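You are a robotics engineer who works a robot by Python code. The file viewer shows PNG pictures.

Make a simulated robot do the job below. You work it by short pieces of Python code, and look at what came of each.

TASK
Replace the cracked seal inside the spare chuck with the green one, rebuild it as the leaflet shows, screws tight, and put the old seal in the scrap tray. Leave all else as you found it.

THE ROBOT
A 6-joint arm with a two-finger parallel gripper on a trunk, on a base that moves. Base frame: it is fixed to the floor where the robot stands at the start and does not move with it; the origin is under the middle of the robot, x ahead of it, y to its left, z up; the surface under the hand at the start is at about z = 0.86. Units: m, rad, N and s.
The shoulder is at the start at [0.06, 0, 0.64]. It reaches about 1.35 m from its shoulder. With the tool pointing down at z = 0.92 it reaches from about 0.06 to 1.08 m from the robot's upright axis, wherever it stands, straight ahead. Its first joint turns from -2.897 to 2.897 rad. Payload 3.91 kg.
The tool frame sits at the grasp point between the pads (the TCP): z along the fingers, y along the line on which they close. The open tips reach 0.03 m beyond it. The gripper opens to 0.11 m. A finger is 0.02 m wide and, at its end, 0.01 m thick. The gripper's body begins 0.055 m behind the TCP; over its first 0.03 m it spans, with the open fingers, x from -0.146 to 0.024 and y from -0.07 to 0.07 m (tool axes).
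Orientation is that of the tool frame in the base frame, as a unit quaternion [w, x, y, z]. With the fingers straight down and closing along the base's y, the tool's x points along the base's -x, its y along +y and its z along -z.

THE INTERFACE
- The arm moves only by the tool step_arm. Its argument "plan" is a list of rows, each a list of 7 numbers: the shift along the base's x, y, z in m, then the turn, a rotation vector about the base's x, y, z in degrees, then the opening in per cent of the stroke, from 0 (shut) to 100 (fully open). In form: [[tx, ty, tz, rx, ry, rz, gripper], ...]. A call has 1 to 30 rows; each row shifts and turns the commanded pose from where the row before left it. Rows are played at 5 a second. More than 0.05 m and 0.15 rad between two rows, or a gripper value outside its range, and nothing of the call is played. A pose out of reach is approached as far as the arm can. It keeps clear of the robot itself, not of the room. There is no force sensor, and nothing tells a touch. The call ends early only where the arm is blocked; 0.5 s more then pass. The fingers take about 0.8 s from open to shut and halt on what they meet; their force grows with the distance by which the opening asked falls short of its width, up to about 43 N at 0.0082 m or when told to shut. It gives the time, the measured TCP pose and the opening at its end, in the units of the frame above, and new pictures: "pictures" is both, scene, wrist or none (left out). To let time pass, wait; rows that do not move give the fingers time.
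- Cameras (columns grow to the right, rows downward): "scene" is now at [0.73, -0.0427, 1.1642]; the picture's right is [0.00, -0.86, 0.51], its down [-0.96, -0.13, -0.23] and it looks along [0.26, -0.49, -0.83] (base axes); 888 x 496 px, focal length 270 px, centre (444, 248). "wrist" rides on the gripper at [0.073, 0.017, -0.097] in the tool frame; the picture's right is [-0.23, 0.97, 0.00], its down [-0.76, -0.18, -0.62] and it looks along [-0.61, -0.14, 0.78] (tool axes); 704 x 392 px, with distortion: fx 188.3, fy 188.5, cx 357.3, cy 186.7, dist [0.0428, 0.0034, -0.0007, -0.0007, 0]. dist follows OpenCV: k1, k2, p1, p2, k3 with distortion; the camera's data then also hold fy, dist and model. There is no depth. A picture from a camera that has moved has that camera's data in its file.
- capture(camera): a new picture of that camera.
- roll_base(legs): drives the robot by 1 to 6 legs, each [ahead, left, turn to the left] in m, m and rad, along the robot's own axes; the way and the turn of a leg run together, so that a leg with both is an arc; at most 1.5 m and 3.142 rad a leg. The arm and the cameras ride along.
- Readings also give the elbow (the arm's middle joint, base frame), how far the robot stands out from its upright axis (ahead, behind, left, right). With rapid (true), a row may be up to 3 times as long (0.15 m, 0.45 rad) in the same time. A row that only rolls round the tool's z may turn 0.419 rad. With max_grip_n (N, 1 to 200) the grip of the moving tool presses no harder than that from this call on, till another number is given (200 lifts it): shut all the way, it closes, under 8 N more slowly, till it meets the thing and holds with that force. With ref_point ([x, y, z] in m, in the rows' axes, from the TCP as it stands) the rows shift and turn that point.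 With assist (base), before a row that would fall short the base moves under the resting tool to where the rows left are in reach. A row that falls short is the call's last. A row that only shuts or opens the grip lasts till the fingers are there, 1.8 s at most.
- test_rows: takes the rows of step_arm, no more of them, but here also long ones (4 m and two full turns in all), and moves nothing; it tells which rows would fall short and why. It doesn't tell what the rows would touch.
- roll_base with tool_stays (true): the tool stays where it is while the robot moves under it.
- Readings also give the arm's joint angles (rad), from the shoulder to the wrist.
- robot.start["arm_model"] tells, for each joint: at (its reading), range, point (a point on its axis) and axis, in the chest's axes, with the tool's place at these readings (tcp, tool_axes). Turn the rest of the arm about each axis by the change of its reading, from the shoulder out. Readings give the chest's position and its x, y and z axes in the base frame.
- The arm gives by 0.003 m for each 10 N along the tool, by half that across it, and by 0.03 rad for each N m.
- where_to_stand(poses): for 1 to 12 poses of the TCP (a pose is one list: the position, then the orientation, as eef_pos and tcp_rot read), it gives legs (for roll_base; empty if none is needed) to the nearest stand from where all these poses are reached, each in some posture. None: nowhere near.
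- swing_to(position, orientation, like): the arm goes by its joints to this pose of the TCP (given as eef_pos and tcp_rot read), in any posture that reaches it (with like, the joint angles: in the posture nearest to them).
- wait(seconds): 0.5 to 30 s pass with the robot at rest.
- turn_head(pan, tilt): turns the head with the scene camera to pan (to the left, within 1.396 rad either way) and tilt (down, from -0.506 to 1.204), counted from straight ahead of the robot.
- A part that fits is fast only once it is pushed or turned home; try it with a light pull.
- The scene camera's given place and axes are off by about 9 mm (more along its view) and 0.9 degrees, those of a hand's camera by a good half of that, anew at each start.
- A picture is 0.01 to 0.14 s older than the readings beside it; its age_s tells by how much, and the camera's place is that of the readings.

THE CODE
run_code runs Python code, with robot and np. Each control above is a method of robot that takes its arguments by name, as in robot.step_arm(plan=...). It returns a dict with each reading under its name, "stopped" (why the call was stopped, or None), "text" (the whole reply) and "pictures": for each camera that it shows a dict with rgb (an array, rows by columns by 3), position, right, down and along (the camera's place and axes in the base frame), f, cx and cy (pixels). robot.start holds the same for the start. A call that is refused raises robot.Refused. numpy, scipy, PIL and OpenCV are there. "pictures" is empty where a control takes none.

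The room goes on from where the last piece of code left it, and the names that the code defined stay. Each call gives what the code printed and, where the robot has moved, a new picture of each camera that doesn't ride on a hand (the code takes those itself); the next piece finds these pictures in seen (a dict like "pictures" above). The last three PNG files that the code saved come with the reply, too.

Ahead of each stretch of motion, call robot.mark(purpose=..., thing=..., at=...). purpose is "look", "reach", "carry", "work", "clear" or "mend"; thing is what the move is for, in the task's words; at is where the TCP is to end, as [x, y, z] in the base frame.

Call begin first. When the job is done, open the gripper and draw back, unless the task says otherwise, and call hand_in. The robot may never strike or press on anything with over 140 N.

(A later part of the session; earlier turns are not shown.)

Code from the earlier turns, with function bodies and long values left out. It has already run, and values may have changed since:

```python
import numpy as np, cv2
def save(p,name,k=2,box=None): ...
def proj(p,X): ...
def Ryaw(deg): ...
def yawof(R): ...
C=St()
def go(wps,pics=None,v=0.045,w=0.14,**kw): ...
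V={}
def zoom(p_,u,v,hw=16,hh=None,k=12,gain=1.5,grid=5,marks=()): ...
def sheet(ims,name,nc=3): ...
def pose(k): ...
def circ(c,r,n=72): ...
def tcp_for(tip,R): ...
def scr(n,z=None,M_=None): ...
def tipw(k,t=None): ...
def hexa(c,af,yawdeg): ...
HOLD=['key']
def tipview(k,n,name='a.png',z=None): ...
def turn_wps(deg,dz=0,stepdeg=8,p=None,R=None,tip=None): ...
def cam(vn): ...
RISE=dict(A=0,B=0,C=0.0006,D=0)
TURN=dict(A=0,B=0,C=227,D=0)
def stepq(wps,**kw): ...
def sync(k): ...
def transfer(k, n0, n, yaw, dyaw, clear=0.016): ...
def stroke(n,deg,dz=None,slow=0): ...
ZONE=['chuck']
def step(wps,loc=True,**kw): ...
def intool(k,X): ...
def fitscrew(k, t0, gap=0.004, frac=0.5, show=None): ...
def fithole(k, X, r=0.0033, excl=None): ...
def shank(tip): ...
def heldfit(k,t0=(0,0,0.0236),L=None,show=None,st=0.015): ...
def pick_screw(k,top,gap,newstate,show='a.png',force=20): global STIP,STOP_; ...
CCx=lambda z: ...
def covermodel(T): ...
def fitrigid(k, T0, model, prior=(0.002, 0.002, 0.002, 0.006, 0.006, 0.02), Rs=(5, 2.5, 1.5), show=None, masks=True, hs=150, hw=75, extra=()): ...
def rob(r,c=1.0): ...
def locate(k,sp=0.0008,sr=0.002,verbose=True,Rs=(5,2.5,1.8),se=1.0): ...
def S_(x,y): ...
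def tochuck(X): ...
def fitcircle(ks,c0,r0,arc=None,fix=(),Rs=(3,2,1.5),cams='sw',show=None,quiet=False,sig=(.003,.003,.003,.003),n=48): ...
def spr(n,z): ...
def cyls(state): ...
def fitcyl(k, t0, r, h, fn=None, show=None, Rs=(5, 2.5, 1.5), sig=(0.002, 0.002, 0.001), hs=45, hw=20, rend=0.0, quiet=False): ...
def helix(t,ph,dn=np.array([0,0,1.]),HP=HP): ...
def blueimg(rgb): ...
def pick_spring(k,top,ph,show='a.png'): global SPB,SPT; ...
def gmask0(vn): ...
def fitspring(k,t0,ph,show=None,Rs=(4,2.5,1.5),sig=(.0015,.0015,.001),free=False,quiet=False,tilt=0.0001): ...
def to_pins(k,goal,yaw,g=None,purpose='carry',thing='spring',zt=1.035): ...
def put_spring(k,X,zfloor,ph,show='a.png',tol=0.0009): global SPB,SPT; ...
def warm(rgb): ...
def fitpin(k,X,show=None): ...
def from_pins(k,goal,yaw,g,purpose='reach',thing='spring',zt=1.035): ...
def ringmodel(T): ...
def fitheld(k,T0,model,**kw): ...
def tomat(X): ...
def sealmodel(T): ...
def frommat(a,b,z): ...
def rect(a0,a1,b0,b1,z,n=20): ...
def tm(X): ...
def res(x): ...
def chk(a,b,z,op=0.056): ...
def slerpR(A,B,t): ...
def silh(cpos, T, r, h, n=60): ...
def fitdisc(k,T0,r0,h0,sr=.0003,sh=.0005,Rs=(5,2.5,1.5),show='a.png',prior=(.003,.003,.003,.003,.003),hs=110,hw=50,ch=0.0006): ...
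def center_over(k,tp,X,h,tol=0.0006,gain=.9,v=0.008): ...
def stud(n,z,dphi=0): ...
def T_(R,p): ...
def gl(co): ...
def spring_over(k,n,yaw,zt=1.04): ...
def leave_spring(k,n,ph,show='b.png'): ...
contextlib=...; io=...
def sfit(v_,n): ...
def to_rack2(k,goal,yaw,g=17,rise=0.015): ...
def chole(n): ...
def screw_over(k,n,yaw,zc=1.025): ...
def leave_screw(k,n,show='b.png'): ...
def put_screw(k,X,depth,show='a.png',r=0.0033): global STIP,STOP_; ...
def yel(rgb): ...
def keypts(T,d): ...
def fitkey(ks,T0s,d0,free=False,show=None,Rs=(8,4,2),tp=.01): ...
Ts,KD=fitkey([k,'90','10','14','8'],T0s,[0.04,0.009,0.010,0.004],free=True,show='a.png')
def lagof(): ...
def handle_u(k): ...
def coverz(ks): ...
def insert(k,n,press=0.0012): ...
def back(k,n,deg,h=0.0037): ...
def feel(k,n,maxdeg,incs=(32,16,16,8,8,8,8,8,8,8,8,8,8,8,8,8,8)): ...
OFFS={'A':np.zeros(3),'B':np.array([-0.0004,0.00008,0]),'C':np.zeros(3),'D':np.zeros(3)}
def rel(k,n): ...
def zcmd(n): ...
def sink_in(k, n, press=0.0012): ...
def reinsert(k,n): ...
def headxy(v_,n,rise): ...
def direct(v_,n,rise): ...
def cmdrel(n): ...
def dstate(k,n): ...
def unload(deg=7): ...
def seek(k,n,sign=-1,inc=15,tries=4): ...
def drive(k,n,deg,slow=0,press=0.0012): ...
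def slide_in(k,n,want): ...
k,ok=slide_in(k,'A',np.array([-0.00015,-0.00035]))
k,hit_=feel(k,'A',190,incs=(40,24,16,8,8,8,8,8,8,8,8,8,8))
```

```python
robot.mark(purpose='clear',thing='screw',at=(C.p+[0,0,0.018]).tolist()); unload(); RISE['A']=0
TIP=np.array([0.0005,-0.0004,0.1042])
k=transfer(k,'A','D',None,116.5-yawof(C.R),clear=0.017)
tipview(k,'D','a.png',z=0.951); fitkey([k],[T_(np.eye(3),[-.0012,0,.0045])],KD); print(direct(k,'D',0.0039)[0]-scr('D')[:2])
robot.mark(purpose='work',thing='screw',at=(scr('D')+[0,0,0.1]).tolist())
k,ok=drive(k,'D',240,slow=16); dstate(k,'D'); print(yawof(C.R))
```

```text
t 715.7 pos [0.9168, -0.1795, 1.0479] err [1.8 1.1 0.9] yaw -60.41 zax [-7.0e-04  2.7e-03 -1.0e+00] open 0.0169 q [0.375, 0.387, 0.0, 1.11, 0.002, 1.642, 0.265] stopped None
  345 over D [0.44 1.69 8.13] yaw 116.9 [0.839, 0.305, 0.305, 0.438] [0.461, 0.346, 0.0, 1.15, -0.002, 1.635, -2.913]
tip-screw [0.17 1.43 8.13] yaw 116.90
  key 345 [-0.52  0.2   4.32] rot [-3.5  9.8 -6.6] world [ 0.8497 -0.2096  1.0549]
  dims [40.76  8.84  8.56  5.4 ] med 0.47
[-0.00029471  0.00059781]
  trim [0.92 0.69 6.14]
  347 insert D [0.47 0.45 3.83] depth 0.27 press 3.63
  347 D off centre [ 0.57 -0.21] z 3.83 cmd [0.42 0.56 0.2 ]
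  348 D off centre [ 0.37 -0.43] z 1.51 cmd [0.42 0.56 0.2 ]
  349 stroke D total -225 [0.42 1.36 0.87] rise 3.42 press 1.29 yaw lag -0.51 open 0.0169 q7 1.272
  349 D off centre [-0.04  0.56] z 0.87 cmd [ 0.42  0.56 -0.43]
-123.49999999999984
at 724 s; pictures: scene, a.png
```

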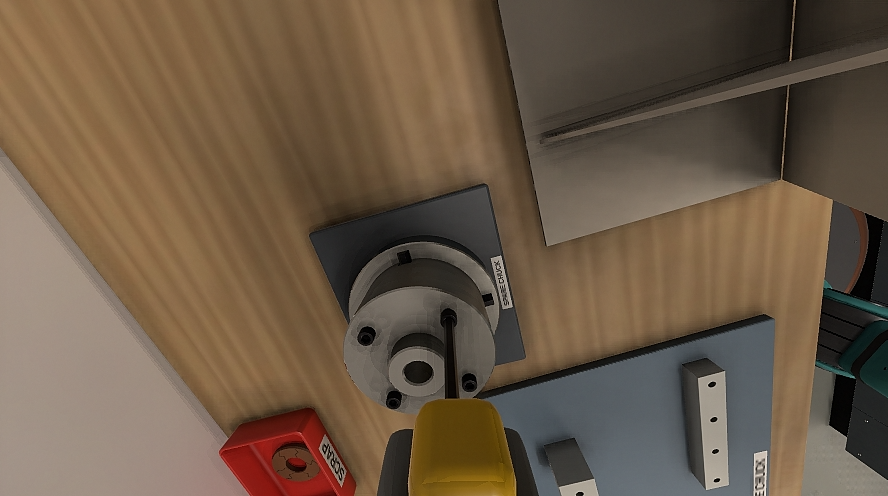

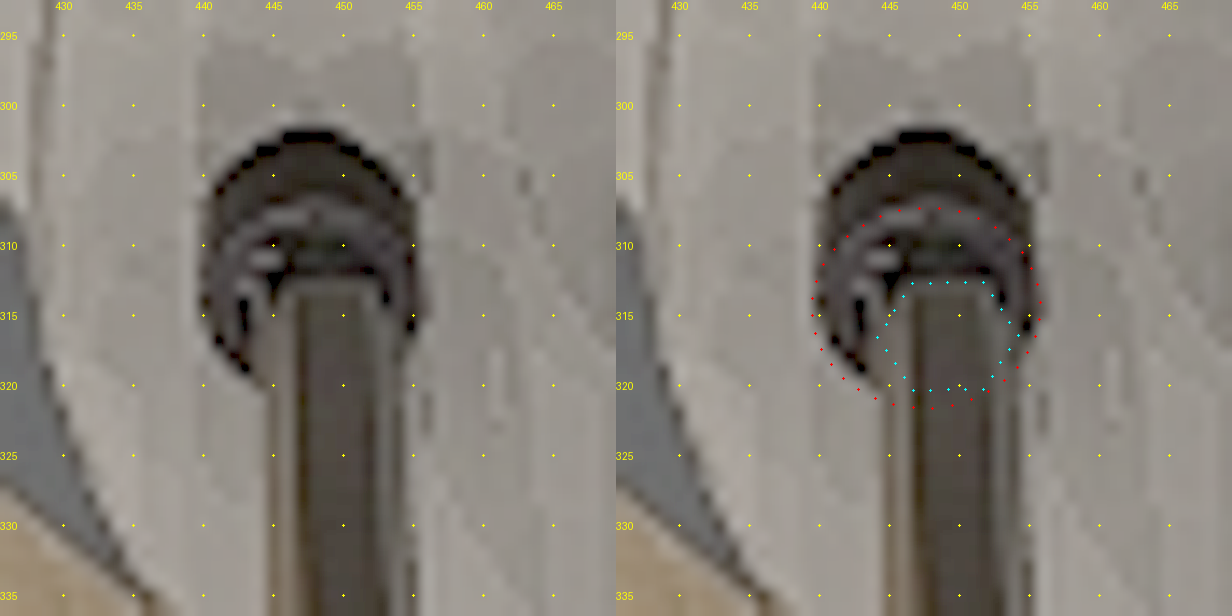

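```python
OFFS['D']=np.array([0.0003,0.0004,0])
for bk,dg in ((240,240),(240,240),(240,240),(240,240),(180,180)):
    k=back(k,'D',bk); k,ok=drive(k,'D',dg)
    if not ok: break
print(yawof(C.R))
```

```text
350 hover [-0.7  -1.45  5.66]
  trim [ 0.66 -0.02  5.99]
  352 insert D [ 0.2  -0.04  1.03] depth 2.39 press 1.51
  353 stroke D total -465 [0.06 1.05 0.4 ] rise 2.95 press 1.55 yaw lag -0.31 open 0.0169 q7 1.274
  354 hover [-1.18  0.48  6.49]
  trim [-0.22  0.28  5.45]
  356 insert D [ 0.16 -0.02  0.28] depth 2.67 press 1.23
  357 stroke D total -705 [ 0.09  1.08 -0.41] rise 2.14 press 1.20 yaw lag -1.01 open 0.0169 q7 1.264
  358 hover [ 0.22 -1.49  3.09]
  trim [-0.63 -0.12  4.58]
  360 insert D [ 0.32 -0.12 -0.45] depth 2.59 press 1.31
  361 stroke D total -945 [ 0.15  1.04 -0.85] rise 1.70 press 1.58 yaw lag -1.00 open 0.0169 q7 1.265
  362 hover [1.07 0.6  4.43]
  trim [ 0.2  -0.15  3.8 ]
  364 insert D [ 0.5  -0.18  3.59] depth -1.90 press 5.78
  364 D off centre [ 0.82 -0.46] z 3.59 cmd [-0.01  0.07 -2.2 ]
not in
116.50000000000036
at 752 s; pictures: scene
```

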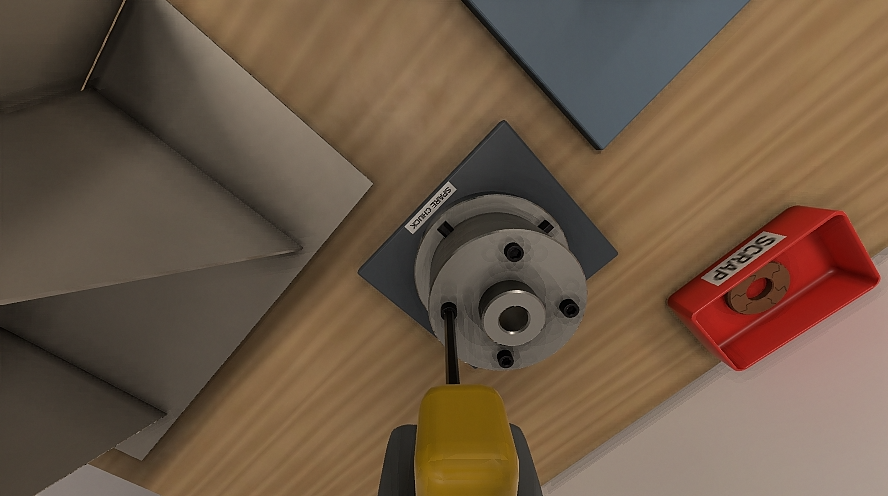

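```python
Tk,_=fitkey(['345','352','356','360','361','362','363','364'],[T_(np.eye(3),[-.0012,0,.0045])]*5+[T_(np.eye(3),[-.0012,0,.0065])]*3,KD)
ims=[]
for v_ in ['360','362','363','364']:
    c=cam('s'+v_); ims.append(zoom(V['s'+v_],448,314,18,18,11,2.2,5,[proj(c,hexa(tipw(v_),.005,yawof(pose(v_)[:3,:3])))]))
for v_ in ['360','362','363','364']: ims.append(zoom(V['w'+v_],342,120,22,22,9,1.5,5))
sheet(ims,'a.png',nc=4)
```

```text
key 345 [-0.42  0.4   4.28] rot [-7.7 14.8  1.5] world [ 0.8496 -0.2098  1.055 ]
  key 352 [-0.55  0.11  4.55] rot [-1.   1.6 -6.8] world [ 0.8495 -0.2104  1.0476]
  key 356 [-0.62  0.08  4.47] rot [-3.3  1.4 -2.2] world [ 0.8501 -0.2112  1.0469]
  key 360 [-0.7   0.25  4.5 ] rot [-13.4  -1.6   2. ] world [ 0.8498 -0.2104  1.0462]
  key 361 [-1.1  -0.02  4.2 ] rot [-13.5  -2.6  -5.4] world [ 0.8506 -0.2124  1.0461]
  key 362 [-0.49  0.13  6.64] rot [-5.1  0.2 -0. ] world [ 0.8508 -0.2104  1.0489]
  key 363 [-0.46 -0.03  6.59] rot [ 1.9  3.4 -3.9] world [ 0.85   -0.2114  1.0483]
  key 364 [-0.49 -0.07  6.66] rot [ 0.2  0.1 -7.9] world [ 0.8492 -0.2107  1.048 ]
  dims [40.76  8.84  8.56  5.4 ] med 0.55
at 752 s; pictures: a.png
```

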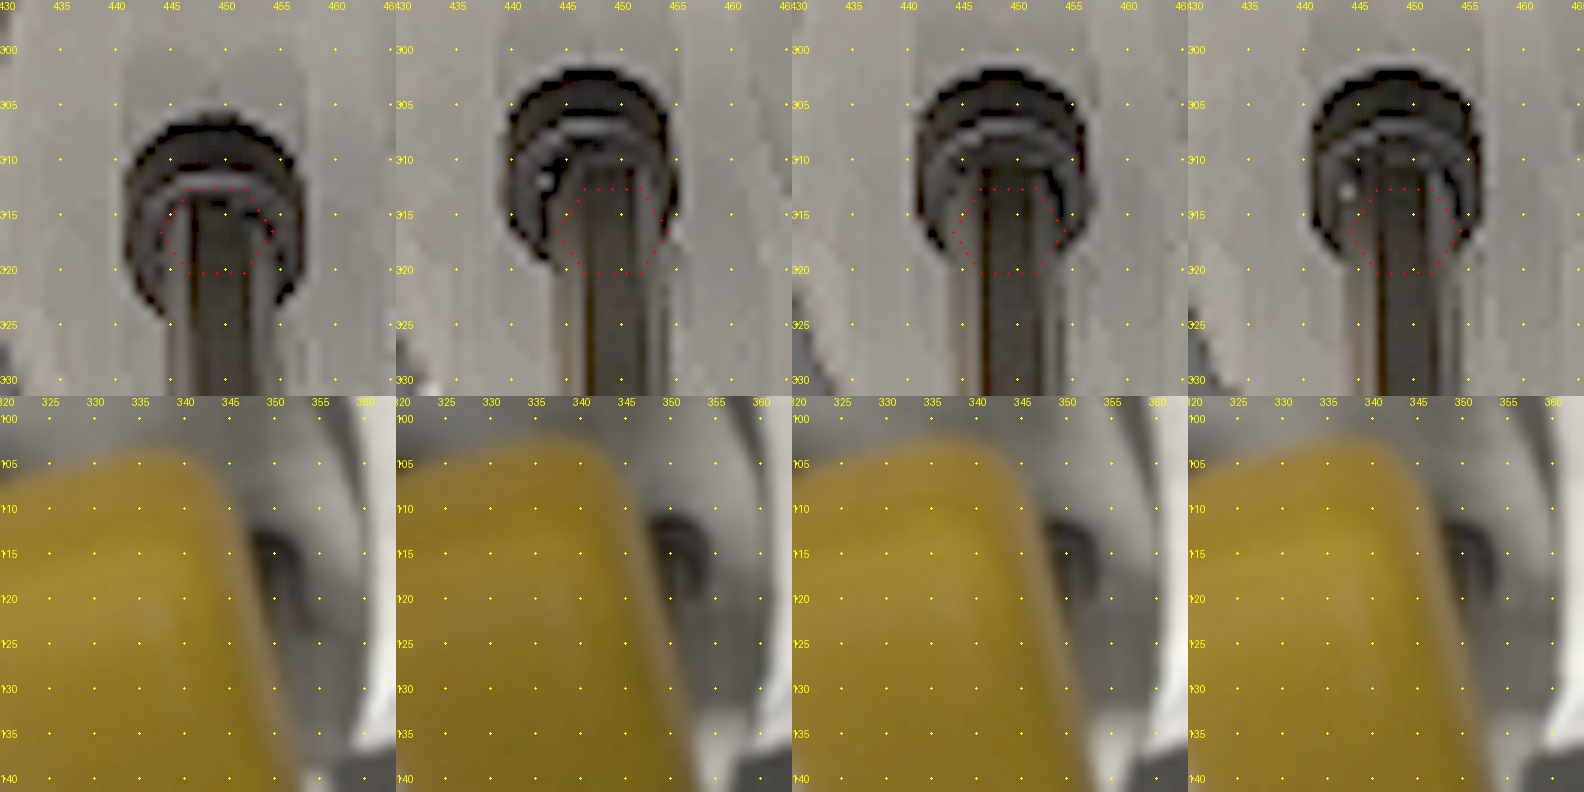

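```python
TIP=np.array([0.0005,-0.0004,0.10635]); RISE['D']=0.0018
go([(C.p+np.array([0.0001,0.0,-0.0021])-cmdrel('D'),None,None)])
k,ok,tot=seek(k,'D'); print(ok,tot)
if ok: k,z=stroke('D',-(240-tot)); RISE['D']=z; print(yawof(C.R))
```

```text
t 752.6 pos [0.8508, -0.2102, 1.0557] err [0.7 1.6 4.5] yaw 117.07 zax [ 0.0116 -0.0118 -0.9999] open 0.0169 q [0.463, 0.342, 0.0, 1.166, 0.003, 1.616, -2.918] stopped None
  365 D off centre [ 0.6  -0.67] z 1.33 cmd [ 0.1  0.  -2.1]
  366 D off centre [ 0.43 -0.72] z -0.84 cmd [ 0.1  0.  -2.1]
True 30
  367 stroke D total -1155 [ 0.15  1.42 -1.51] rise 1.04 press 1.17 yaw lag -0.58 open 0.0169 q7 1.272
-123.49999999999955
at 757 s; pictures: scene
```

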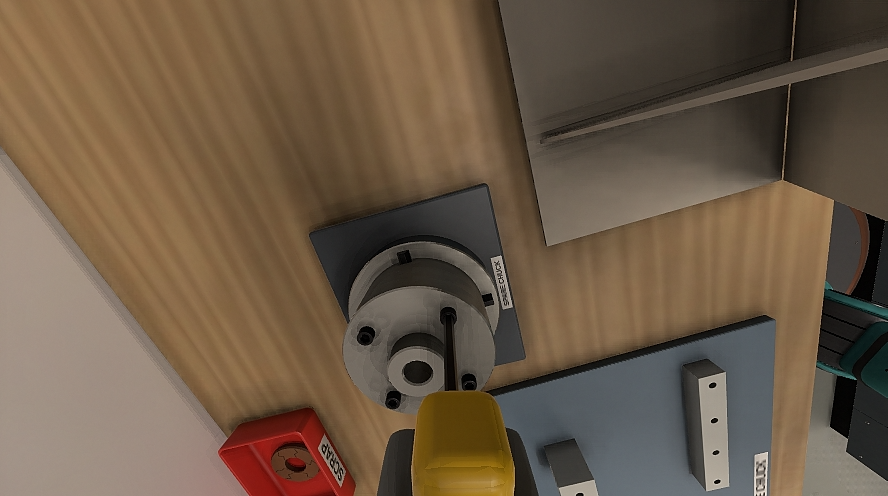

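```python
def back(k,n,deg,h=0.0042):
    dz=RISE[n]+h-rel(k,n)[2]+0.0006; w0=turn_wps(3,0.001,8); p0,Rr=w0[-1][:2]; p1=p0+[0,0,dz-0.001]
    k=stepq(w0+[(p1,None,None,0.004),(None,None,None),(None,None,None)]+turn_wps(deg-3,0,22,p=p1,R=Rr)+[(None,None,None)],w=0.42,rapid=True); sync(k)
    with contextlib.redirect_stdout(io.StringIO()): Tk,_=fitkey([k],[T_(np.eye(3),[-.0006,0,TIP[2]-0.0997])],KD)
    slip=Tk[0][2,3]-(TIP[2]-0.0997)
    if abs(slip)>0.0007: TIP[2]+=slip
    print(' ',k,'hover',np.round(rel(k,n)*1000,2),'slip %.2f'%(slip*1000)); return k
k=back(k,'D',240); k,ok=drive(k,'D',240); print(yawof(C.R))
```

```text
368 hover [-0.06  0.66  3.78] slip 0.11
  369 insert D [ 0.43 -0.23 -1.42] depth 2.46 press 1.44
  370 stroke D total -1395 [ 0.11  1.3  -2.08] rise 0.47 press 1.45 yaw lag -0.64 open 0.0169 q7 1.271
-123.49999999999949
at 765 s; pictures: scene
```

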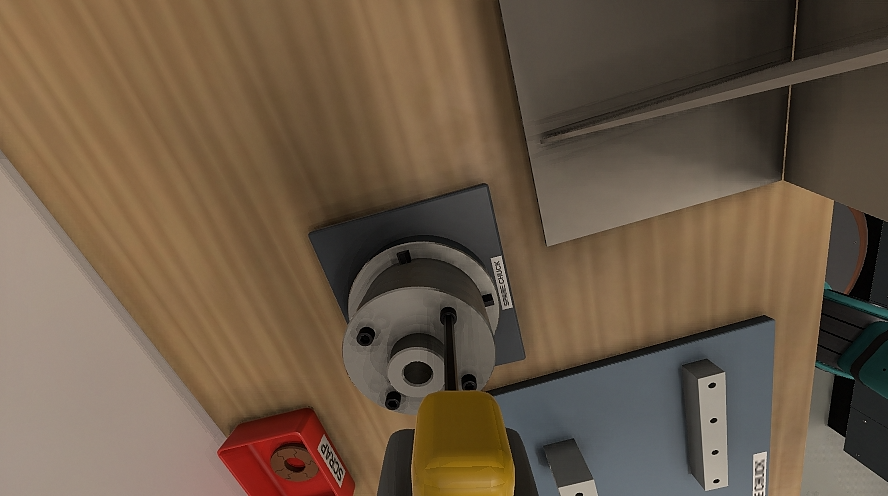

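```python
k=back(k,'D',240); k,ok=drive(k,'D',70)
if ok: print(handle_u(k)); k,hit_=feel(k,'D',168,incs=(40,24,16,8,8,8,8,8,8,8,8,8,8,8)); print(hit_,yawof(C.R))
```

```text
371 hover [0.17 0.39 3.35] slip -0.06
  372 insert D [ 0.36 -0.2  -2.28] depth 2.75 press 1.14
  373 stroke D total -1465 [-0.68 -0.08 -2.27] rise 0.28 press 1.35 yaw lag -0.94 open 0.0169 q7 -1.702
-1.101359465663279
   374 turn -1505 q7 lag -0.11 yaw lag 0.95 dopen 0.0 handle du 0.08 [-1.04  0.26 -2.29] None
   375 turn -1529 q7 lag 0.57 yaw lag 1.56 dopen 0.0 handle du 0.49 [-0.72  0.42 -2.17] None
   376 turn -1545 q7 lag 1.10 yaw lag 2.06 dopen 0.0 handle du -0.47 [-0.77  0.61 -2.32] None
   377 turn -1553 q7 lag 0.97 yaw lag 1.91 dopen 0.0 handle du -0.91 [-0.78  0.67 -2.25] None
   378 turn -1561 q7 lag 1.29 yaw lag 2.28 dopen 0.2 handle du -1.55 [-0.73  0.75 -2.38] None
   379 turn -1569 q7 lag 1.50 yaw lag 2.40 dopen 0.2 handle du -2.09 [-0.68  0.9  -2.42] None
   380 turn -1577 q7 lag 1.71 yaw lag 2.62 dopen 0.2 handle du -2.71 [-0.67  1.04 -2.4 ] None
   381 turn -1585 q7 lag 1.80 yaw lag 2.72 dopen 0.3 handle du -3.43 [-0.7   0.96 -2.36] None
   382 turn -1593 q7 lag 2.01 yaw lag 2.93 dopen 0.3 handle du -4.25 [-0.67  1.06 -2.29] None
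   383 turn -1601 q7 lag 2.27 yaw lag 3.18 dopen 0.5 handle du -5.29 [-0.64  1.14 -2.43] None
True -89.49999999999956
at 778 s; pictures: scene
```

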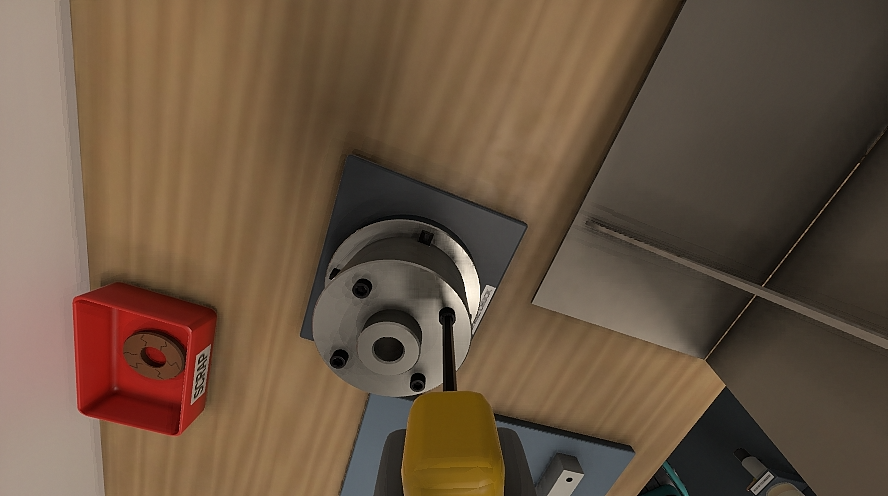

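```python
robot.mark(purpose='clear',thing='screw',at=(C.p+[0,0,0.02]).tolist()); unload(); RISE['D']=0
BH=np.array([0.8653,0.0401,0.910]); RB=Ryaw(-104.5); goal=tcp_for(BH+[0,0,0.005],RB); p=C.p.copy()
k1=stepq([(p+[0,0,0.008],None,None,0.004),(p+[0,0,0.026],None,None,0.018)])
save(V['s'+k1],'b.png',4,(310,210,500,400)); KEND=k1
ZONE[0]='mat'; robot.mark(purpose='carry',thing='hex key',at=tcp_for([BH[0],BH[1],0.871],RB).tolist())
k=step([([0.858,-0.10,1.075],Ryaw(-97),None),([0.865,0.025,1.05],RB,None),(goal+[0,0,0.012],None,None,0.02),(goal,None,None,0.006),(None,None,None),(None,None,None)])
Tk,_=fitkey([k],[T_(np.eye(3),[-.0006,0,TIP[2]-0.0997])],KD)
shaft=[np.vstack([circ(TIP,.003,12),circ(TIP-[0,0,.05],.003,12)])]
Hh=fithole(k,BH,0.0037,shaft); print('hole-model',np.round((Hh-BH)*1000,2),'tip-hole',np.round((tipw(k)-Hh)*1000,2))
c=cam('s'+k); zoom(V['s'+k],*proj(c,BH),22,22,14,2,5,[proj(c,circ(Hh,.0037,24)),proj(c,hexa(tipw(k),.005,yawof(pose(k)[:3,:3])))]).save('a.png')
```

```text
t 779.0 pos [0.852, -0.2126, 1.0504] err [ 0.8 -0.3  1.1] yaw -81.73 zax [-0.0063  0.0081 -0.9999] open 0.017 q [0.463, 0.354, 0.0, 1.155, 0.003, 1.637, 0.553] stopped None
t 782.7 pos [0.8674, 0.0409, 1.0216] err [1.8 1.4 0.3] yaw -103.49 zax [ 0.  0. -1.] open 0.017 q [0.185, 0.061, 0.0, 1.59, -0.002, 1.487, 1.21] stopped None
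pose 385 [0.867  0.0403 1.0229] vs read [ 0.1 -0.3  0.7 -0.1  0.  -0.4] vs cmd [1.4 0.8 1.5] [-0.6  1.6 16.9] med 0.15 n 263
  key 385 [-0.4  -0.04  6.55] rot [ -7.4  -1.4 -12.8] world [0.8668 0.0399 1.0163]
  dims [40.76  8.84  8.56  5.4 ] med 0.53
hole-model [ 0.16 -0.    0.  ] tip-hole [1.08 0.69 6.53]
at 783 s; pictures: scene, b.png, a.png
```

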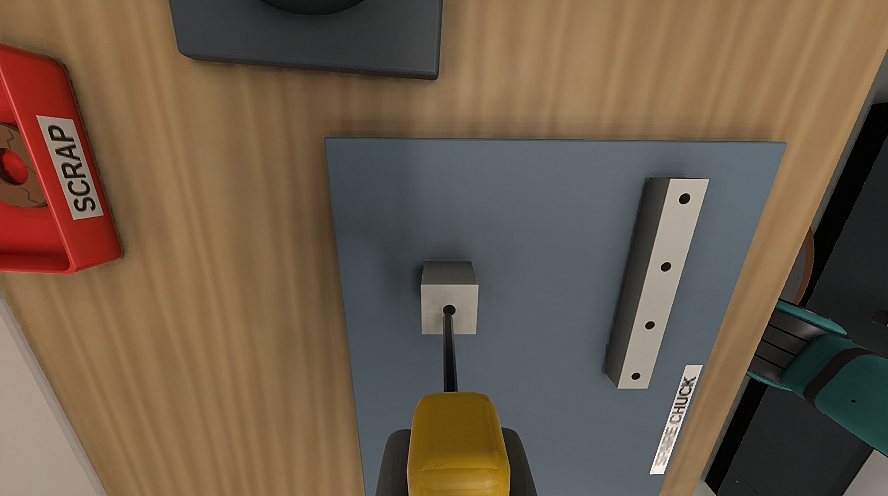

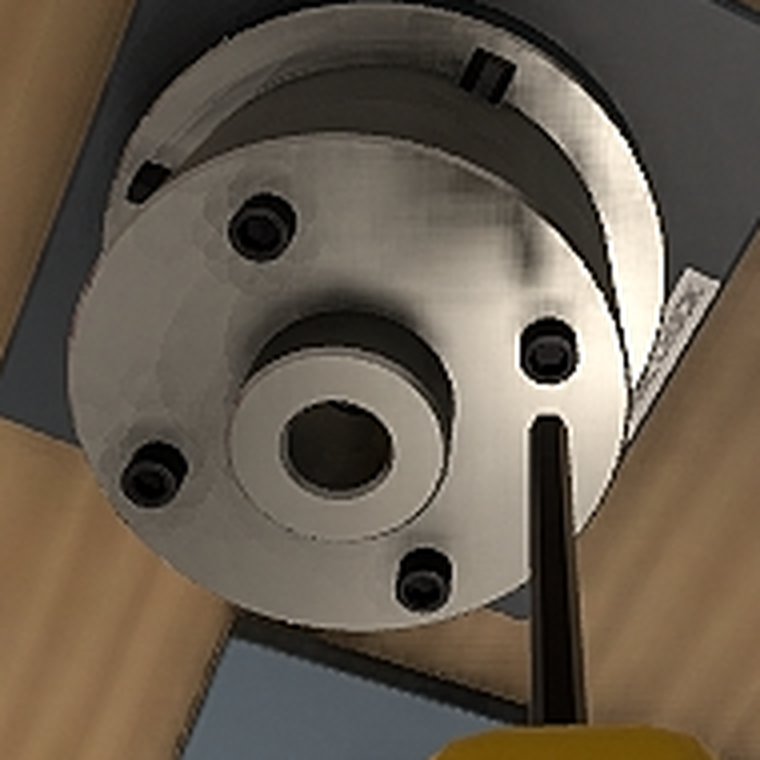

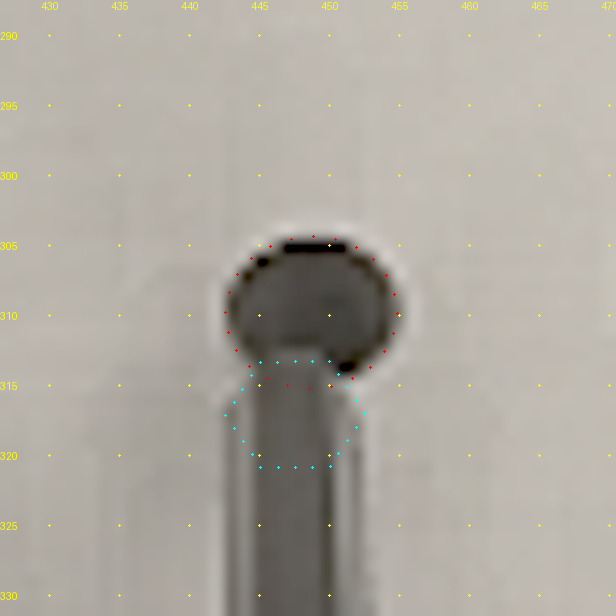

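```python
TIP=np.array([0.0001,-0.0004,0.10635]); e=tipw(k)-Hh
k=stepq([(C.p-e*[.9,.9,1]+[0,0,0.0016],None,None,0.003),(None,None,None),(None,None,None)]); Hh=fithole(k,BH,0.0037,shaft); e=tipw(k)-Hh; print(np.round(e*1000,2))
if np.hypot(*e[:2])>0.0007:
    k=stepq([(C.p-e*[.8,.8,0]+[0,0,-0.0004],None,None),(None,None,None),(None,None,None)]); Hh=fithole(k,BH,0.0037,shaft); e=tipw(k)-Hh; print(np.round(e*1000,2))
if np.hypot(*e[:2])<0.0009:
    k=stepq([(C.p-e*[.6,.6,1]+[0,0,-0.004],None,None,0.002),(None,None,None),(None,None,None)]); e=tipw(k)-Hh; print(np.round(e*1000,2))
    if e[2]<-0.002:
        k=stepq([(C.p-e*[.5,.5,0]+[0,0,0.8712-tipw(k)[2]],None,None,0.008),(None,None,None),(None,None,None)]); print(tipw(k),np.round(pose(k)[:3,3],4),'lag',(pose(k)[2,3]-C.p[2])*1000)
```

```text
[-0.   -0.1   1.75]
[ 0.29 -0.25 -3.45]
[0.86581189 0.04009792 0.87058647] [0.8658 0.0401 0.9769] lag 1.614670982094224
at 786 s; pictures: scene
```

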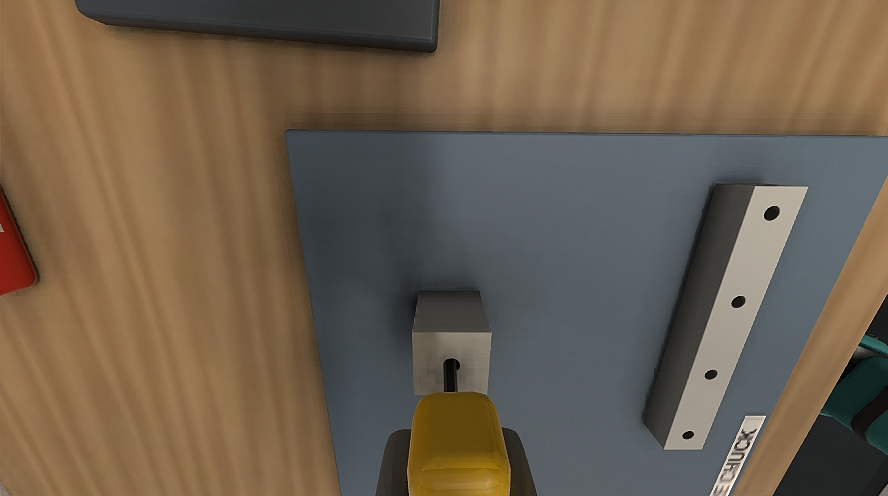

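```python
robot.mark(purpose='clear',thing='hex key',at=[0.84,0.09,1.15])
robot.step_arm(plan=[[0,0,0,0,0,0,36]]); C.g=36; HOLD[0]=None; p=C.p.copy()
k=step([(p+[0,0,0.05],None,45,0.017),([0.858,0.055,1.09],None,80),([0.84,0.09,1.15],None,100),(None,None,None)],loc=False)
save(V['s'+k],'a.png',1.6); save(V['w'+k],'b.png',2); print(C.last['text'])
```

```text
t 788.9 pos [0.8443, 0.0905, 1.1509] err [4.3 0.5 0.9] yaw -103.49 zax [ 0.005   0.0065 -1.    ] open 0.1103 q [0.14, 0.007, 0.0, 1.417, 0.007, 1.714, 1.255] stopped None
clock: 788.9
eef_pos: [0.8443, 0.0905, 1.1509]
tcp_rot: [-0.001, 0.785, 0.619, 0.004]
opening: 0.1103
joint angles: [0.14, 0.007, 0.0, 1.417, 0.007, 1.714, 1.255]
elbow: [0.3856, 0.3711, 1.232]
joints allow a turn about the tool's z of: [1.745, -4.189]
robot x, y, heading: [0.2857, 0.4242, -0.413]
stands out: [0.715, 0.305, 0.305, 0.305]
chest position: [0.3447, 0.3974, 0.6395]
chest axes: [[0.916, -0.4012, -0.0031], [0.4012, 0.916, 0.0003], [0.0027, -0.0015, 1.0]]
head pan, tilt: [0.0, 0.3]
at 789 s; pictures: scene, a.png, b.png
```

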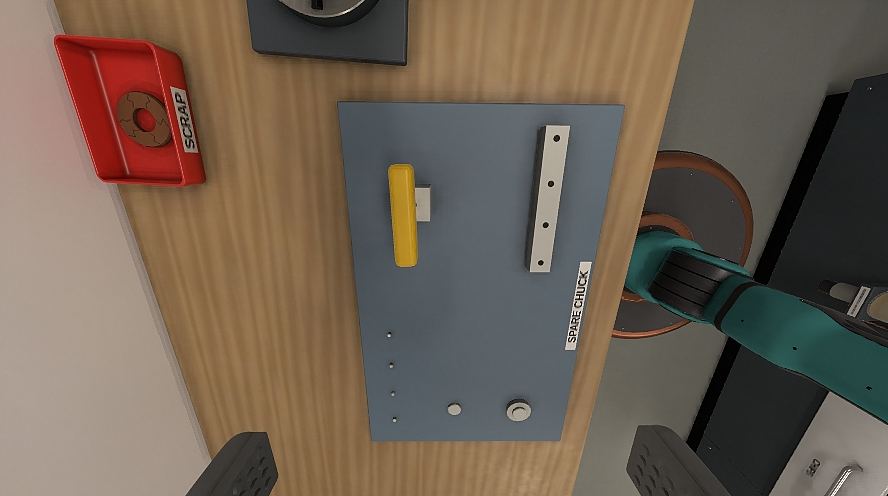

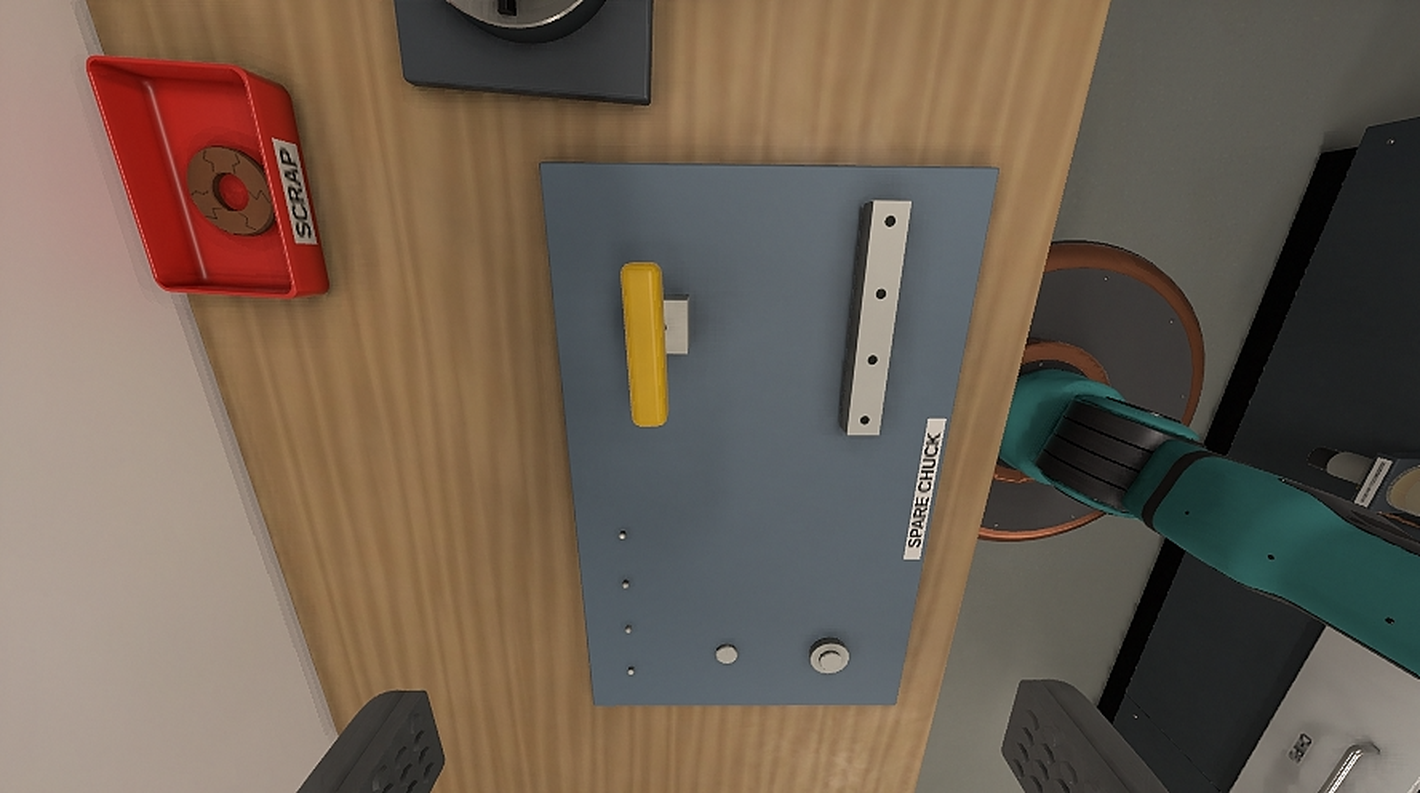

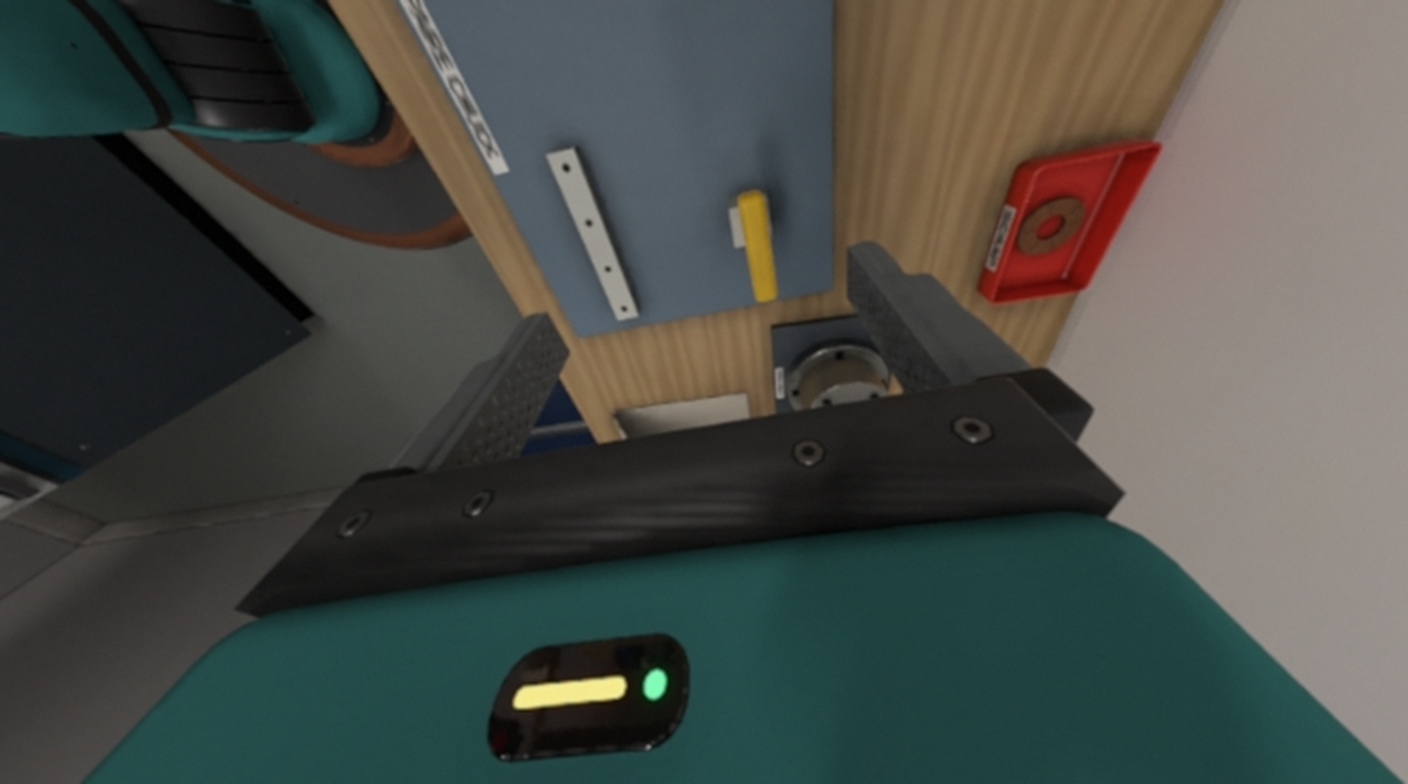

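```python
for v_ in ['12',KEND]:
    print(v_,[ (n,np.round(tipw(v_,fitscrew(v_,intool(v_,scr(n)),0))[2],4)) for n in ('ABD' if v_=='12' else 'ABCD')])
```

```text
12 [('A', np.float64(0.948)), ('B', np.float64(0.9479)), ('D', np.float64(0.9501))]
384 [('A', np.float64(0.9474)), ('B', np.float64(0.9474)), ('C', np.float64(0.9475)), ('D', np.float64(0.9472))]
at 789 s; pictures: none, as the robot has not moved
```

Request:
hand_in()

```text
Handed in.
```

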